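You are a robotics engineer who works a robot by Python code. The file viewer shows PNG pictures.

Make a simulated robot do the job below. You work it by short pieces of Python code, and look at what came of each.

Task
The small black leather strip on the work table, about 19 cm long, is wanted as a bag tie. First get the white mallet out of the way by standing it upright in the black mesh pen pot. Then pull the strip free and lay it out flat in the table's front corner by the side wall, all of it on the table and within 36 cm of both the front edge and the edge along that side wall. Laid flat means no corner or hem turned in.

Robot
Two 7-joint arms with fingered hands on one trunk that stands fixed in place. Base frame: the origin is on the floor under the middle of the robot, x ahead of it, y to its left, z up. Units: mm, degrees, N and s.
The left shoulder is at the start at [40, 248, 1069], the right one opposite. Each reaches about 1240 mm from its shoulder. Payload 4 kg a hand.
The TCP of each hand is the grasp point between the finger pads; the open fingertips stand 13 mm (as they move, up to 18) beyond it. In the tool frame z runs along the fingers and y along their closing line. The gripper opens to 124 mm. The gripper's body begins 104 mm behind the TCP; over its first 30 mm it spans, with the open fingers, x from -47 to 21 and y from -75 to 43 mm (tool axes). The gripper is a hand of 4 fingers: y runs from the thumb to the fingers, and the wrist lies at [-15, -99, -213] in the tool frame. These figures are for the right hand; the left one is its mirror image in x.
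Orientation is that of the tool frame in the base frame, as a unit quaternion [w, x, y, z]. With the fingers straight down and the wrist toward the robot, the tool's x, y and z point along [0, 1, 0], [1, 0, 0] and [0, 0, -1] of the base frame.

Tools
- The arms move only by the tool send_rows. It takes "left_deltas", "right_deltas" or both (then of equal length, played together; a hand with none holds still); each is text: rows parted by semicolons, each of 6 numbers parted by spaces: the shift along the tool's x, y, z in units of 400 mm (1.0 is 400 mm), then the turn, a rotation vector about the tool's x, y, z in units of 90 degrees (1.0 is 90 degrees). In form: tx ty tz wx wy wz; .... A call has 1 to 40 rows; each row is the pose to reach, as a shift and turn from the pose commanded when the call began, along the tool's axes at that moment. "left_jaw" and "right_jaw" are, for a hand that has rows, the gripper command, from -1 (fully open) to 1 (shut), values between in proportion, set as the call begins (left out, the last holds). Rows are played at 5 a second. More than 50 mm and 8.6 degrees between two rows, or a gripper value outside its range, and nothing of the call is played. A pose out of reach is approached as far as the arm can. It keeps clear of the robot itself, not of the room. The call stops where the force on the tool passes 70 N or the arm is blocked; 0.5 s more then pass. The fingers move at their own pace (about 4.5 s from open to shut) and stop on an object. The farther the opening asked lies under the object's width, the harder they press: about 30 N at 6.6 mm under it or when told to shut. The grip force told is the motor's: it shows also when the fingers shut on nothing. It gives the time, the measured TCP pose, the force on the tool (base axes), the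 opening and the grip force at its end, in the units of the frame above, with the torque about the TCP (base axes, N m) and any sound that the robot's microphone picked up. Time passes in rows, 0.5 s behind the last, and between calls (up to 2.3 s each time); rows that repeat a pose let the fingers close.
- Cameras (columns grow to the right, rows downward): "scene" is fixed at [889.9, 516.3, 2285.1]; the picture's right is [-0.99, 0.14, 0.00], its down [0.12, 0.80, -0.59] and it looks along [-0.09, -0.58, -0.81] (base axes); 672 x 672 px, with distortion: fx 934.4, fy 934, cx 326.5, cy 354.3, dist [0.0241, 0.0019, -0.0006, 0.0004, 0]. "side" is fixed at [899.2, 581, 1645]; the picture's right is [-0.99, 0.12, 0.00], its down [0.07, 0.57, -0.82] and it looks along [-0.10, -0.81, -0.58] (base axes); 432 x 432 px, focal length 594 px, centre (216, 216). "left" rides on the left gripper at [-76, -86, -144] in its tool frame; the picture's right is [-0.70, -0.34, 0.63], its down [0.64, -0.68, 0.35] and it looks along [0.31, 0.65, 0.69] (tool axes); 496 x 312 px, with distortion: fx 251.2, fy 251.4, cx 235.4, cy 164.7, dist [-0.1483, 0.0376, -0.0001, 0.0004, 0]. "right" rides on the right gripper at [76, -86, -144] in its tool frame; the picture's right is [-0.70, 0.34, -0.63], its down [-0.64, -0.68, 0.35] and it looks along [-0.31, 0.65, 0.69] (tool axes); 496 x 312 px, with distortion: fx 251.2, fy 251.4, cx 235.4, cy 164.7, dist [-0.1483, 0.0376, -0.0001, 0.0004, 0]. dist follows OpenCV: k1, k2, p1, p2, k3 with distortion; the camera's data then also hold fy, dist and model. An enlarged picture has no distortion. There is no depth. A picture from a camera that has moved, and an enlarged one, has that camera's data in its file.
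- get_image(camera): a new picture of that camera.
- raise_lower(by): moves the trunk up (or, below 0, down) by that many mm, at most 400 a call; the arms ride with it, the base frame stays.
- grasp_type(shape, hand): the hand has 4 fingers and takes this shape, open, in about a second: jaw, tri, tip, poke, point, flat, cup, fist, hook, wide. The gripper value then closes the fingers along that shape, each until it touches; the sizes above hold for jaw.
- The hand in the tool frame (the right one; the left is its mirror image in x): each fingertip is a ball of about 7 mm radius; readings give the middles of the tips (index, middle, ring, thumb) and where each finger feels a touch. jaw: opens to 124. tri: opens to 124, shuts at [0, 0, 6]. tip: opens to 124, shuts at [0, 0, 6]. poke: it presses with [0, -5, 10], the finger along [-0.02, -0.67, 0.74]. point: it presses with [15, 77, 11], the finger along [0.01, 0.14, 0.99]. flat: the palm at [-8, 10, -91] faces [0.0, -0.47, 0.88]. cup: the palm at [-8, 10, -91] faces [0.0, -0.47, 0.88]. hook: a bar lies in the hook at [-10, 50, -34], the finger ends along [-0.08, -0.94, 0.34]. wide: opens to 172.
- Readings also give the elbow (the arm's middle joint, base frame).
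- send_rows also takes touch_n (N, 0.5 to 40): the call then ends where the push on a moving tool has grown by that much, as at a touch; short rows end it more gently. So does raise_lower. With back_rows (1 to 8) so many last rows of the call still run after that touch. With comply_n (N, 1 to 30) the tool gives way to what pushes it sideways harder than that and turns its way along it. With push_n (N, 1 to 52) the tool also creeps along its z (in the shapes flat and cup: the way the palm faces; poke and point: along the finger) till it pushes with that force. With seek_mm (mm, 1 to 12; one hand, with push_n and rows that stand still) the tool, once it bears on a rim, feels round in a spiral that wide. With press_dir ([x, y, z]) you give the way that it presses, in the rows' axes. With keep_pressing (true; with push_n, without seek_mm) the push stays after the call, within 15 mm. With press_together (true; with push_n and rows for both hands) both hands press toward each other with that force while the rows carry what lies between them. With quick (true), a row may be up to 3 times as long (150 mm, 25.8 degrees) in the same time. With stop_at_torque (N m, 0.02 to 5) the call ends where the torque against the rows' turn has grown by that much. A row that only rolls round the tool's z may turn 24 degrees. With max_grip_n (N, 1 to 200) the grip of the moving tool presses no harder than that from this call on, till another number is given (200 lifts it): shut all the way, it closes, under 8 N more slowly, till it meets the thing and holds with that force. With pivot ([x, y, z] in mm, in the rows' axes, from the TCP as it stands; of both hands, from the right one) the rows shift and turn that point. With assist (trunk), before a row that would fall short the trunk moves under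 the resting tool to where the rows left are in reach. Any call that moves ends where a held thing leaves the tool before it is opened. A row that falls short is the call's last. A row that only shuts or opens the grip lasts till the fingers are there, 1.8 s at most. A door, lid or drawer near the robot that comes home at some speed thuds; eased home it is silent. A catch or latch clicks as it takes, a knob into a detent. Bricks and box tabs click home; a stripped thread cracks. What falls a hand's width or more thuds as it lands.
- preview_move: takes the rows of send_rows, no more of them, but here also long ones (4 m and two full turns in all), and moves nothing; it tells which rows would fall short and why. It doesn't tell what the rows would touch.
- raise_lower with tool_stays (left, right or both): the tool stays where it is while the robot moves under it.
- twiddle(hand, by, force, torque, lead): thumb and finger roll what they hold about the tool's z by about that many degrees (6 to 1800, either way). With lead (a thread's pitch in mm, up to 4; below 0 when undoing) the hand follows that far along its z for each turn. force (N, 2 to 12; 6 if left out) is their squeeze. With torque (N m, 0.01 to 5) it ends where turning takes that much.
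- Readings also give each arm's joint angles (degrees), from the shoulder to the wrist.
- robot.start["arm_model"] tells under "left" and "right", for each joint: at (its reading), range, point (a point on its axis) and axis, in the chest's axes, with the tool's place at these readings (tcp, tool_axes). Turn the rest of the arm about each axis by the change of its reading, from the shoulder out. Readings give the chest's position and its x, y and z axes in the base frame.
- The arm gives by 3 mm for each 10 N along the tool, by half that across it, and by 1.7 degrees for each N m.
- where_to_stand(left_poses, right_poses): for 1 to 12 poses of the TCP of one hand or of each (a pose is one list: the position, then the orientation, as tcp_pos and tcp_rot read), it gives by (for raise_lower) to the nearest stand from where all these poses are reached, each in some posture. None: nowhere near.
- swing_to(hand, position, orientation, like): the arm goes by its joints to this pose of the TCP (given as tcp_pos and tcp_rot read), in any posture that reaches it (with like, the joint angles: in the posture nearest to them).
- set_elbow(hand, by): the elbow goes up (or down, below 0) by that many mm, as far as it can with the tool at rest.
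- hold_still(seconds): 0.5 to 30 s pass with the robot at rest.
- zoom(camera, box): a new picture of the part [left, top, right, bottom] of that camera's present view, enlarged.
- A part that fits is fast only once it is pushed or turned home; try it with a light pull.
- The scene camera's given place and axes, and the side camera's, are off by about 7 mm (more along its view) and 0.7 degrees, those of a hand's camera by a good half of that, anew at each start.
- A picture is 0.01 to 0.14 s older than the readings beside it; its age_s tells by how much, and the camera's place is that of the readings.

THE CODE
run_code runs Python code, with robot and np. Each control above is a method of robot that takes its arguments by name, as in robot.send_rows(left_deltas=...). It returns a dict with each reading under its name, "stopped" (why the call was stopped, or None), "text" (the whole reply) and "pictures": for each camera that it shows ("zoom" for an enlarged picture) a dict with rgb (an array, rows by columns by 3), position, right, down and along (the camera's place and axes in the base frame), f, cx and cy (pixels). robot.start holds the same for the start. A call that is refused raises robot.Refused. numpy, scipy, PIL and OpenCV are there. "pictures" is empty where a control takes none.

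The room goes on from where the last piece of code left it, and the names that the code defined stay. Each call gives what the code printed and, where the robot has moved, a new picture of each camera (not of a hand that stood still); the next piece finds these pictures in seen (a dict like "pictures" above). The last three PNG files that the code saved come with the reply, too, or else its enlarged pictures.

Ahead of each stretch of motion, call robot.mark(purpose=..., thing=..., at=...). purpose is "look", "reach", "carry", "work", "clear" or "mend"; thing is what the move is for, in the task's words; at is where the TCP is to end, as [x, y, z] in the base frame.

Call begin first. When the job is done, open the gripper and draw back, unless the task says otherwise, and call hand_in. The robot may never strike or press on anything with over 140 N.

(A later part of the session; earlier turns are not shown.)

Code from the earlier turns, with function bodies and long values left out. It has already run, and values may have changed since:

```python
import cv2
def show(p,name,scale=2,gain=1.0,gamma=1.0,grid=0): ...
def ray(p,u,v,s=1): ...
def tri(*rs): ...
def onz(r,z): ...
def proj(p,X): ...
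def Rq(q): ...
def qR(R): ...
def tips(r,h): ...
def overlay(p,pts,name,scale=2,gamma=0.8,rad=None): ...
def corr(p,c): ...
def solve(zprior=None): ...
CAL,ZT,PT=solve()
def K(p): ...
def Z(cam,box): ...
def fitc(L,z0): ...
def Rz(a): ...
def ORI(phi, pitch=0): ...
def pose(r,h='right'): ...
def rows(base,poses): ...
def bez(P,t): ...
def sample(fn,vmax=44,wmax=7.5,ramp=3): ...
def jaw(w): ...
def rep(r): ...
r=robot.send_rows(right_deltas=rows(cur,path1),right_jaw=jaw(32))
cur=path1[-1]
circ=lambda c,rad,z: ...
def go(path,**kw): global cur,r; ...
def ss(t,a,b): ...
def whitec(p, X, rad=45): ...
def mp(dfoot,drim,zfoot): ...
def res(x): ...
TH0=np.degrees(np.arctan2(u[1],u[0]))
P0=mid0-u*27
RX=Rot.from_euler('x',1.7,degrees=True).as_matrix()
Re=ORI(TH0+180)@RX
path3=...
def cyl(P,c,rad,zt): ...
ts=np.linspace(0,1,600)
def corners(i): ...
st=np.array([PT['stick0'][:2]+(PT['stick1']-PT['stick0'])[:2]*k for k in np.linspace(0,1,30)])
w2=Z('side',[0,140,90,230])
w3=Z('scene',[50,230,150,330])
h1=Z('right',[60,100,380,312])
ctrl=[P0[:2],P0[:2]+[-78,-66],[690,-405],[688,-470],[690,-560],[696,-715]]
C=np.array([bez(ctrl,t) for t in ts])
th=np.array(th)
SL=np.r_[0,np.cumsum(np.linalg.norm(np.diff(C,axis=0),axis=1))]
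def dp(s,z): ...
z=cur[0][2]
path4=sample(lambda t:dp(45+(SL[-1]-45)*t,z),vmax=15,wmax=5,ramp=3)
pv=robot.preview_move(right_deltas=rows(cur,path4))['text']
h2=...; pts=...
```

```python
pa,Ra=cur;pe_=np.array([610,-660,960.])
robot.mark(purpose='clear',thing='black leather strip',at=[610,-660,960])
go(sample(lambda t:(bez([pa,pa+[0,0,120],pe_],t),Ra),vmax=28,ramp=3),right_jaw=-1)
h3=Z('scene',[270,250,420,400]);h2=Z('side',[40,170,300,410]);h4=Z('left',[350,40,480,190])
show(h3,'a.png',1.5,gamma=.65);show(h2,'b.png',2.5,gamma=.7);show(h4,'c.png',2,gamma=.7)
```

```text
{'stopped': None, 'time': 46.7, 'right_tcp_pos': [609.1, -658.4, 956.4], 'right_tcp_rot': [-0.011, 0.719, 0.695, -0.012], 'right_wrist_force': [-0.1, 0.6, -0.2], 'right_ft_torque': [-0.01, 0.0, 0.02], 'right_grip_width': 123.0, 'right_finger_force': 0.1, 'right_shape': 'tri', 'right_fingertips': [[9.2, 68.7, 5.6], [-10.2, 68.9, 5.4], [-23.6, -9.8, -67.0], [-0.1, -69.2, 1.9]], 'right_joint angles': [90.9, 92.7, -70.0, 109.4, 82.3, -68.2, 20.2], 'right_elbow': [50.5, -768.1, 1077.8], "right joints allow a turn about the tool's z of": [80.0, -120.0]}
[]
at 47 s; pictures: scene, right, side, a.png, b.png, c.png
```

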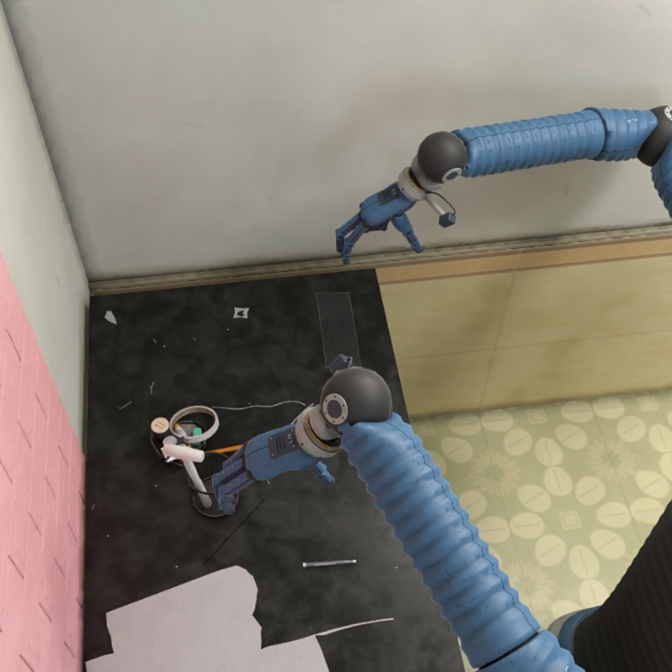

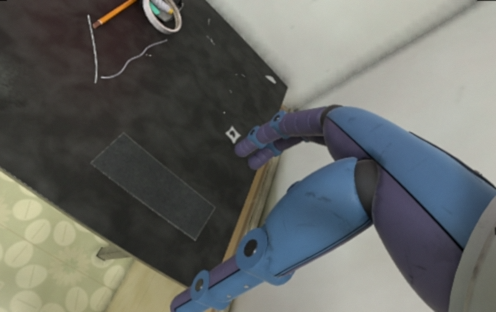

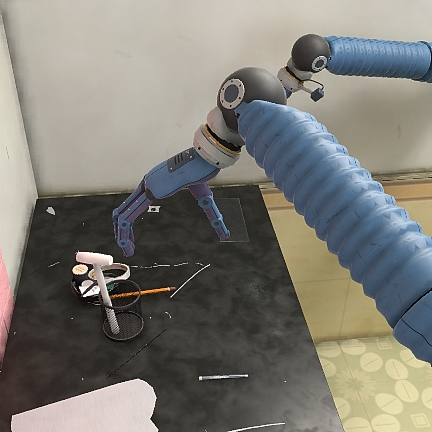

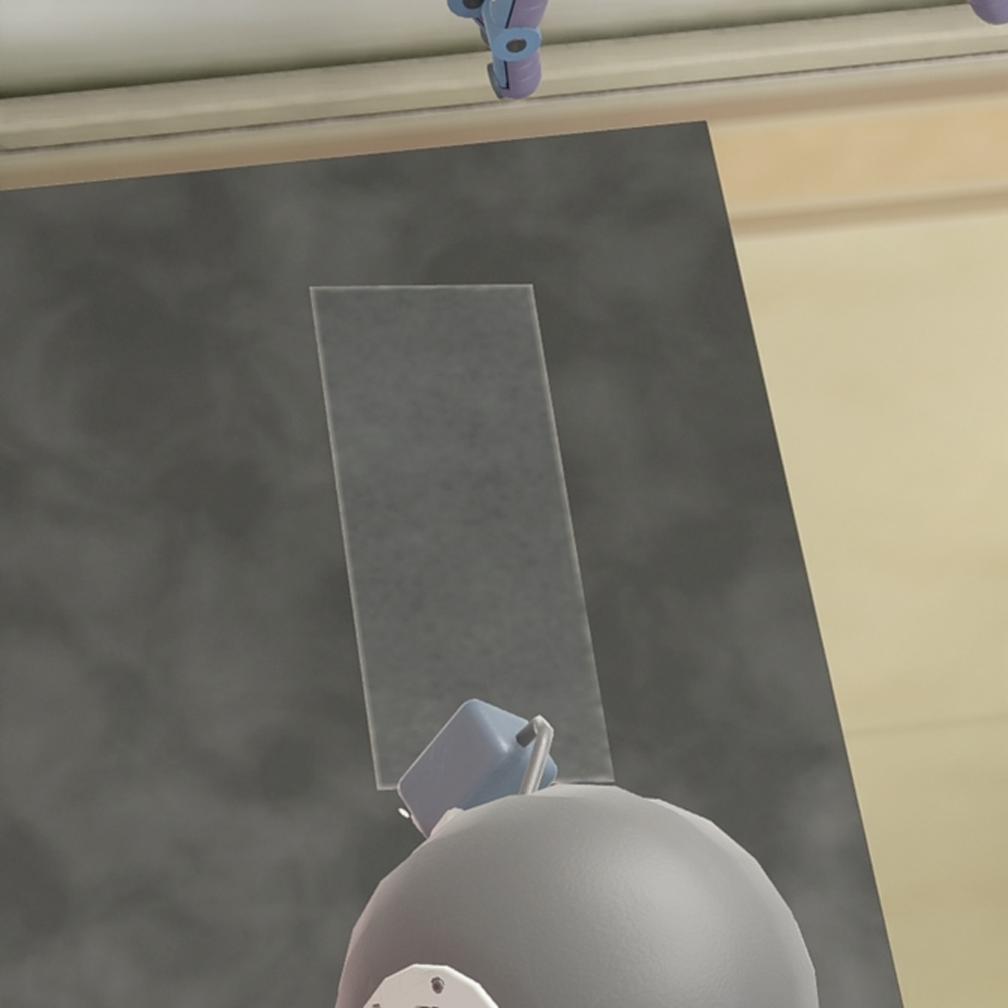

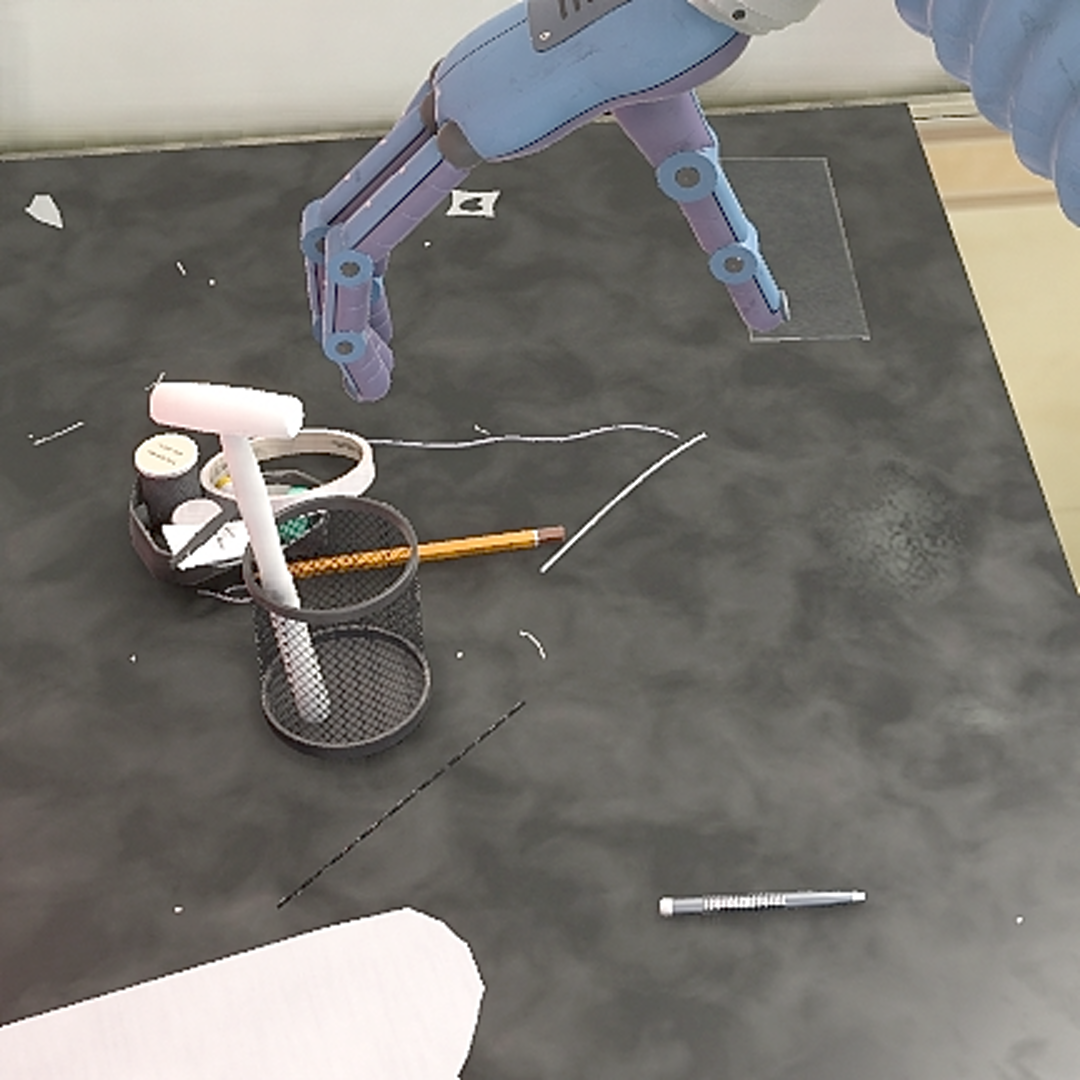

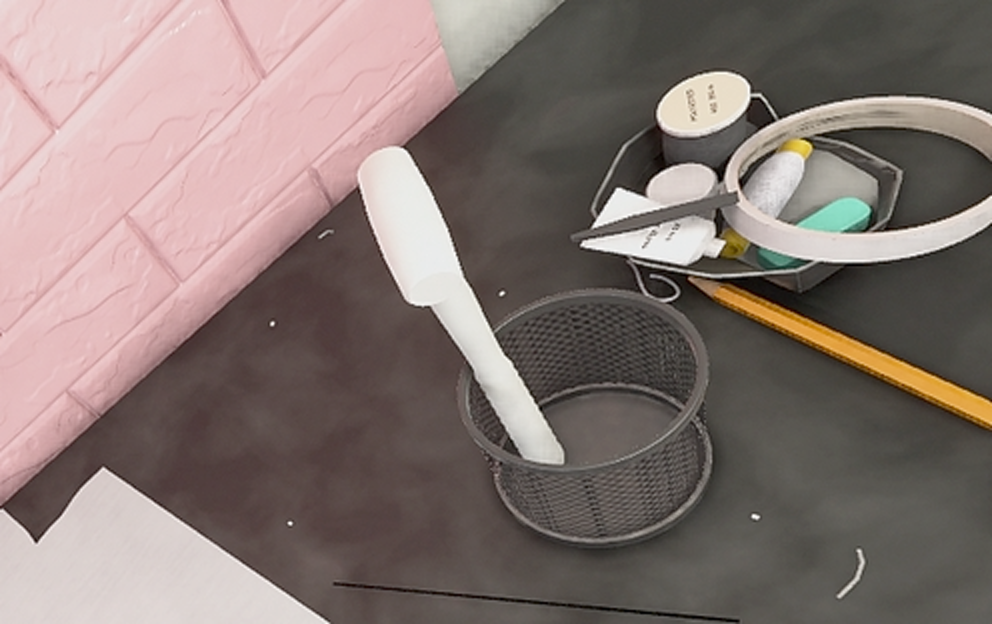

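```python
tc=onz(ray(K(h3),707,121,1.5),751);print('table corner',tc)
cs=np.array([onz(ray(K(h3),u,v,1.5),752) for u,v in [(310,287),(532,284),(614,782),(378,790)]])
print((cs-tc)[:,:2],np.linalg.norm(cs-np.roll(cs,1,0),axis=1))
hc=tri(ray(K(h2),226,410,2.5),ray(K(h4),410,225,2));fc=tri(ray(K(h2),313,710,2.5),ray(K(h4),549,461,2));d=hc[0]-fc[0]
print(hc,fc,np.degrees(np.arccos(d[2]/np.linalg.norm(d))))
show(Z('right',[60,110,250,260]),'a.png',2,gamma=.6)
```

```text
table corner [ 590.7 -797.9  751. ]
[[135.7  52.7]
 [ 66.2  60.6]
 [ 71.1 253.4]
 [141.  247. ]] [194.37  69.95 192.86  70.19]
(array([1004.9, -272.9,  953.6]), [1.3, 1.3]) (array([ 984.5, -279.8,  756.3]), [1.1, 1.1]) 6.229182009046334
at 47 s; pictures: a.png
```

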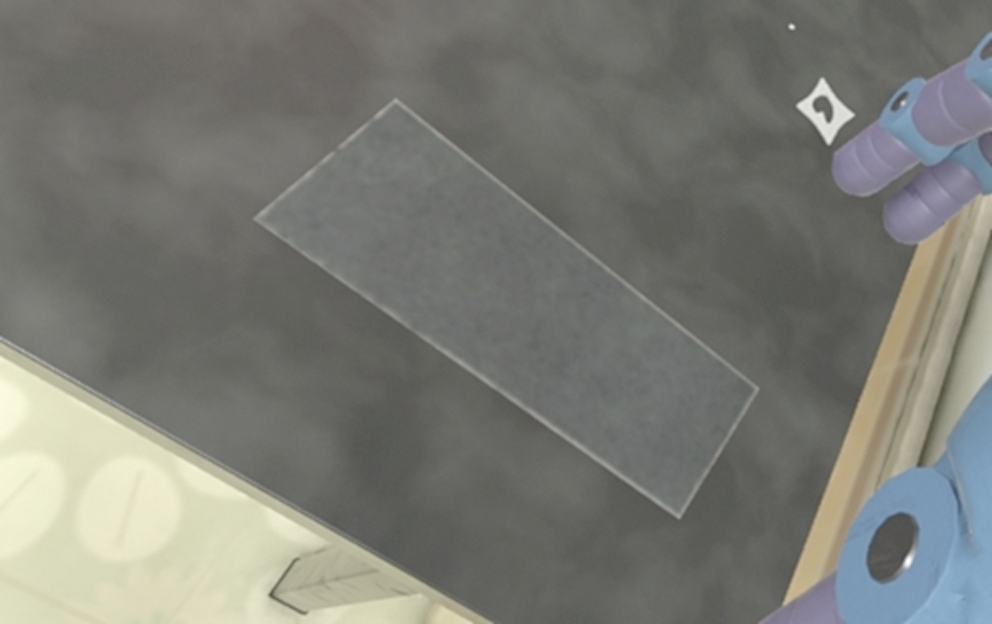

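Request:
hand_in()

```text
Handed in.
```

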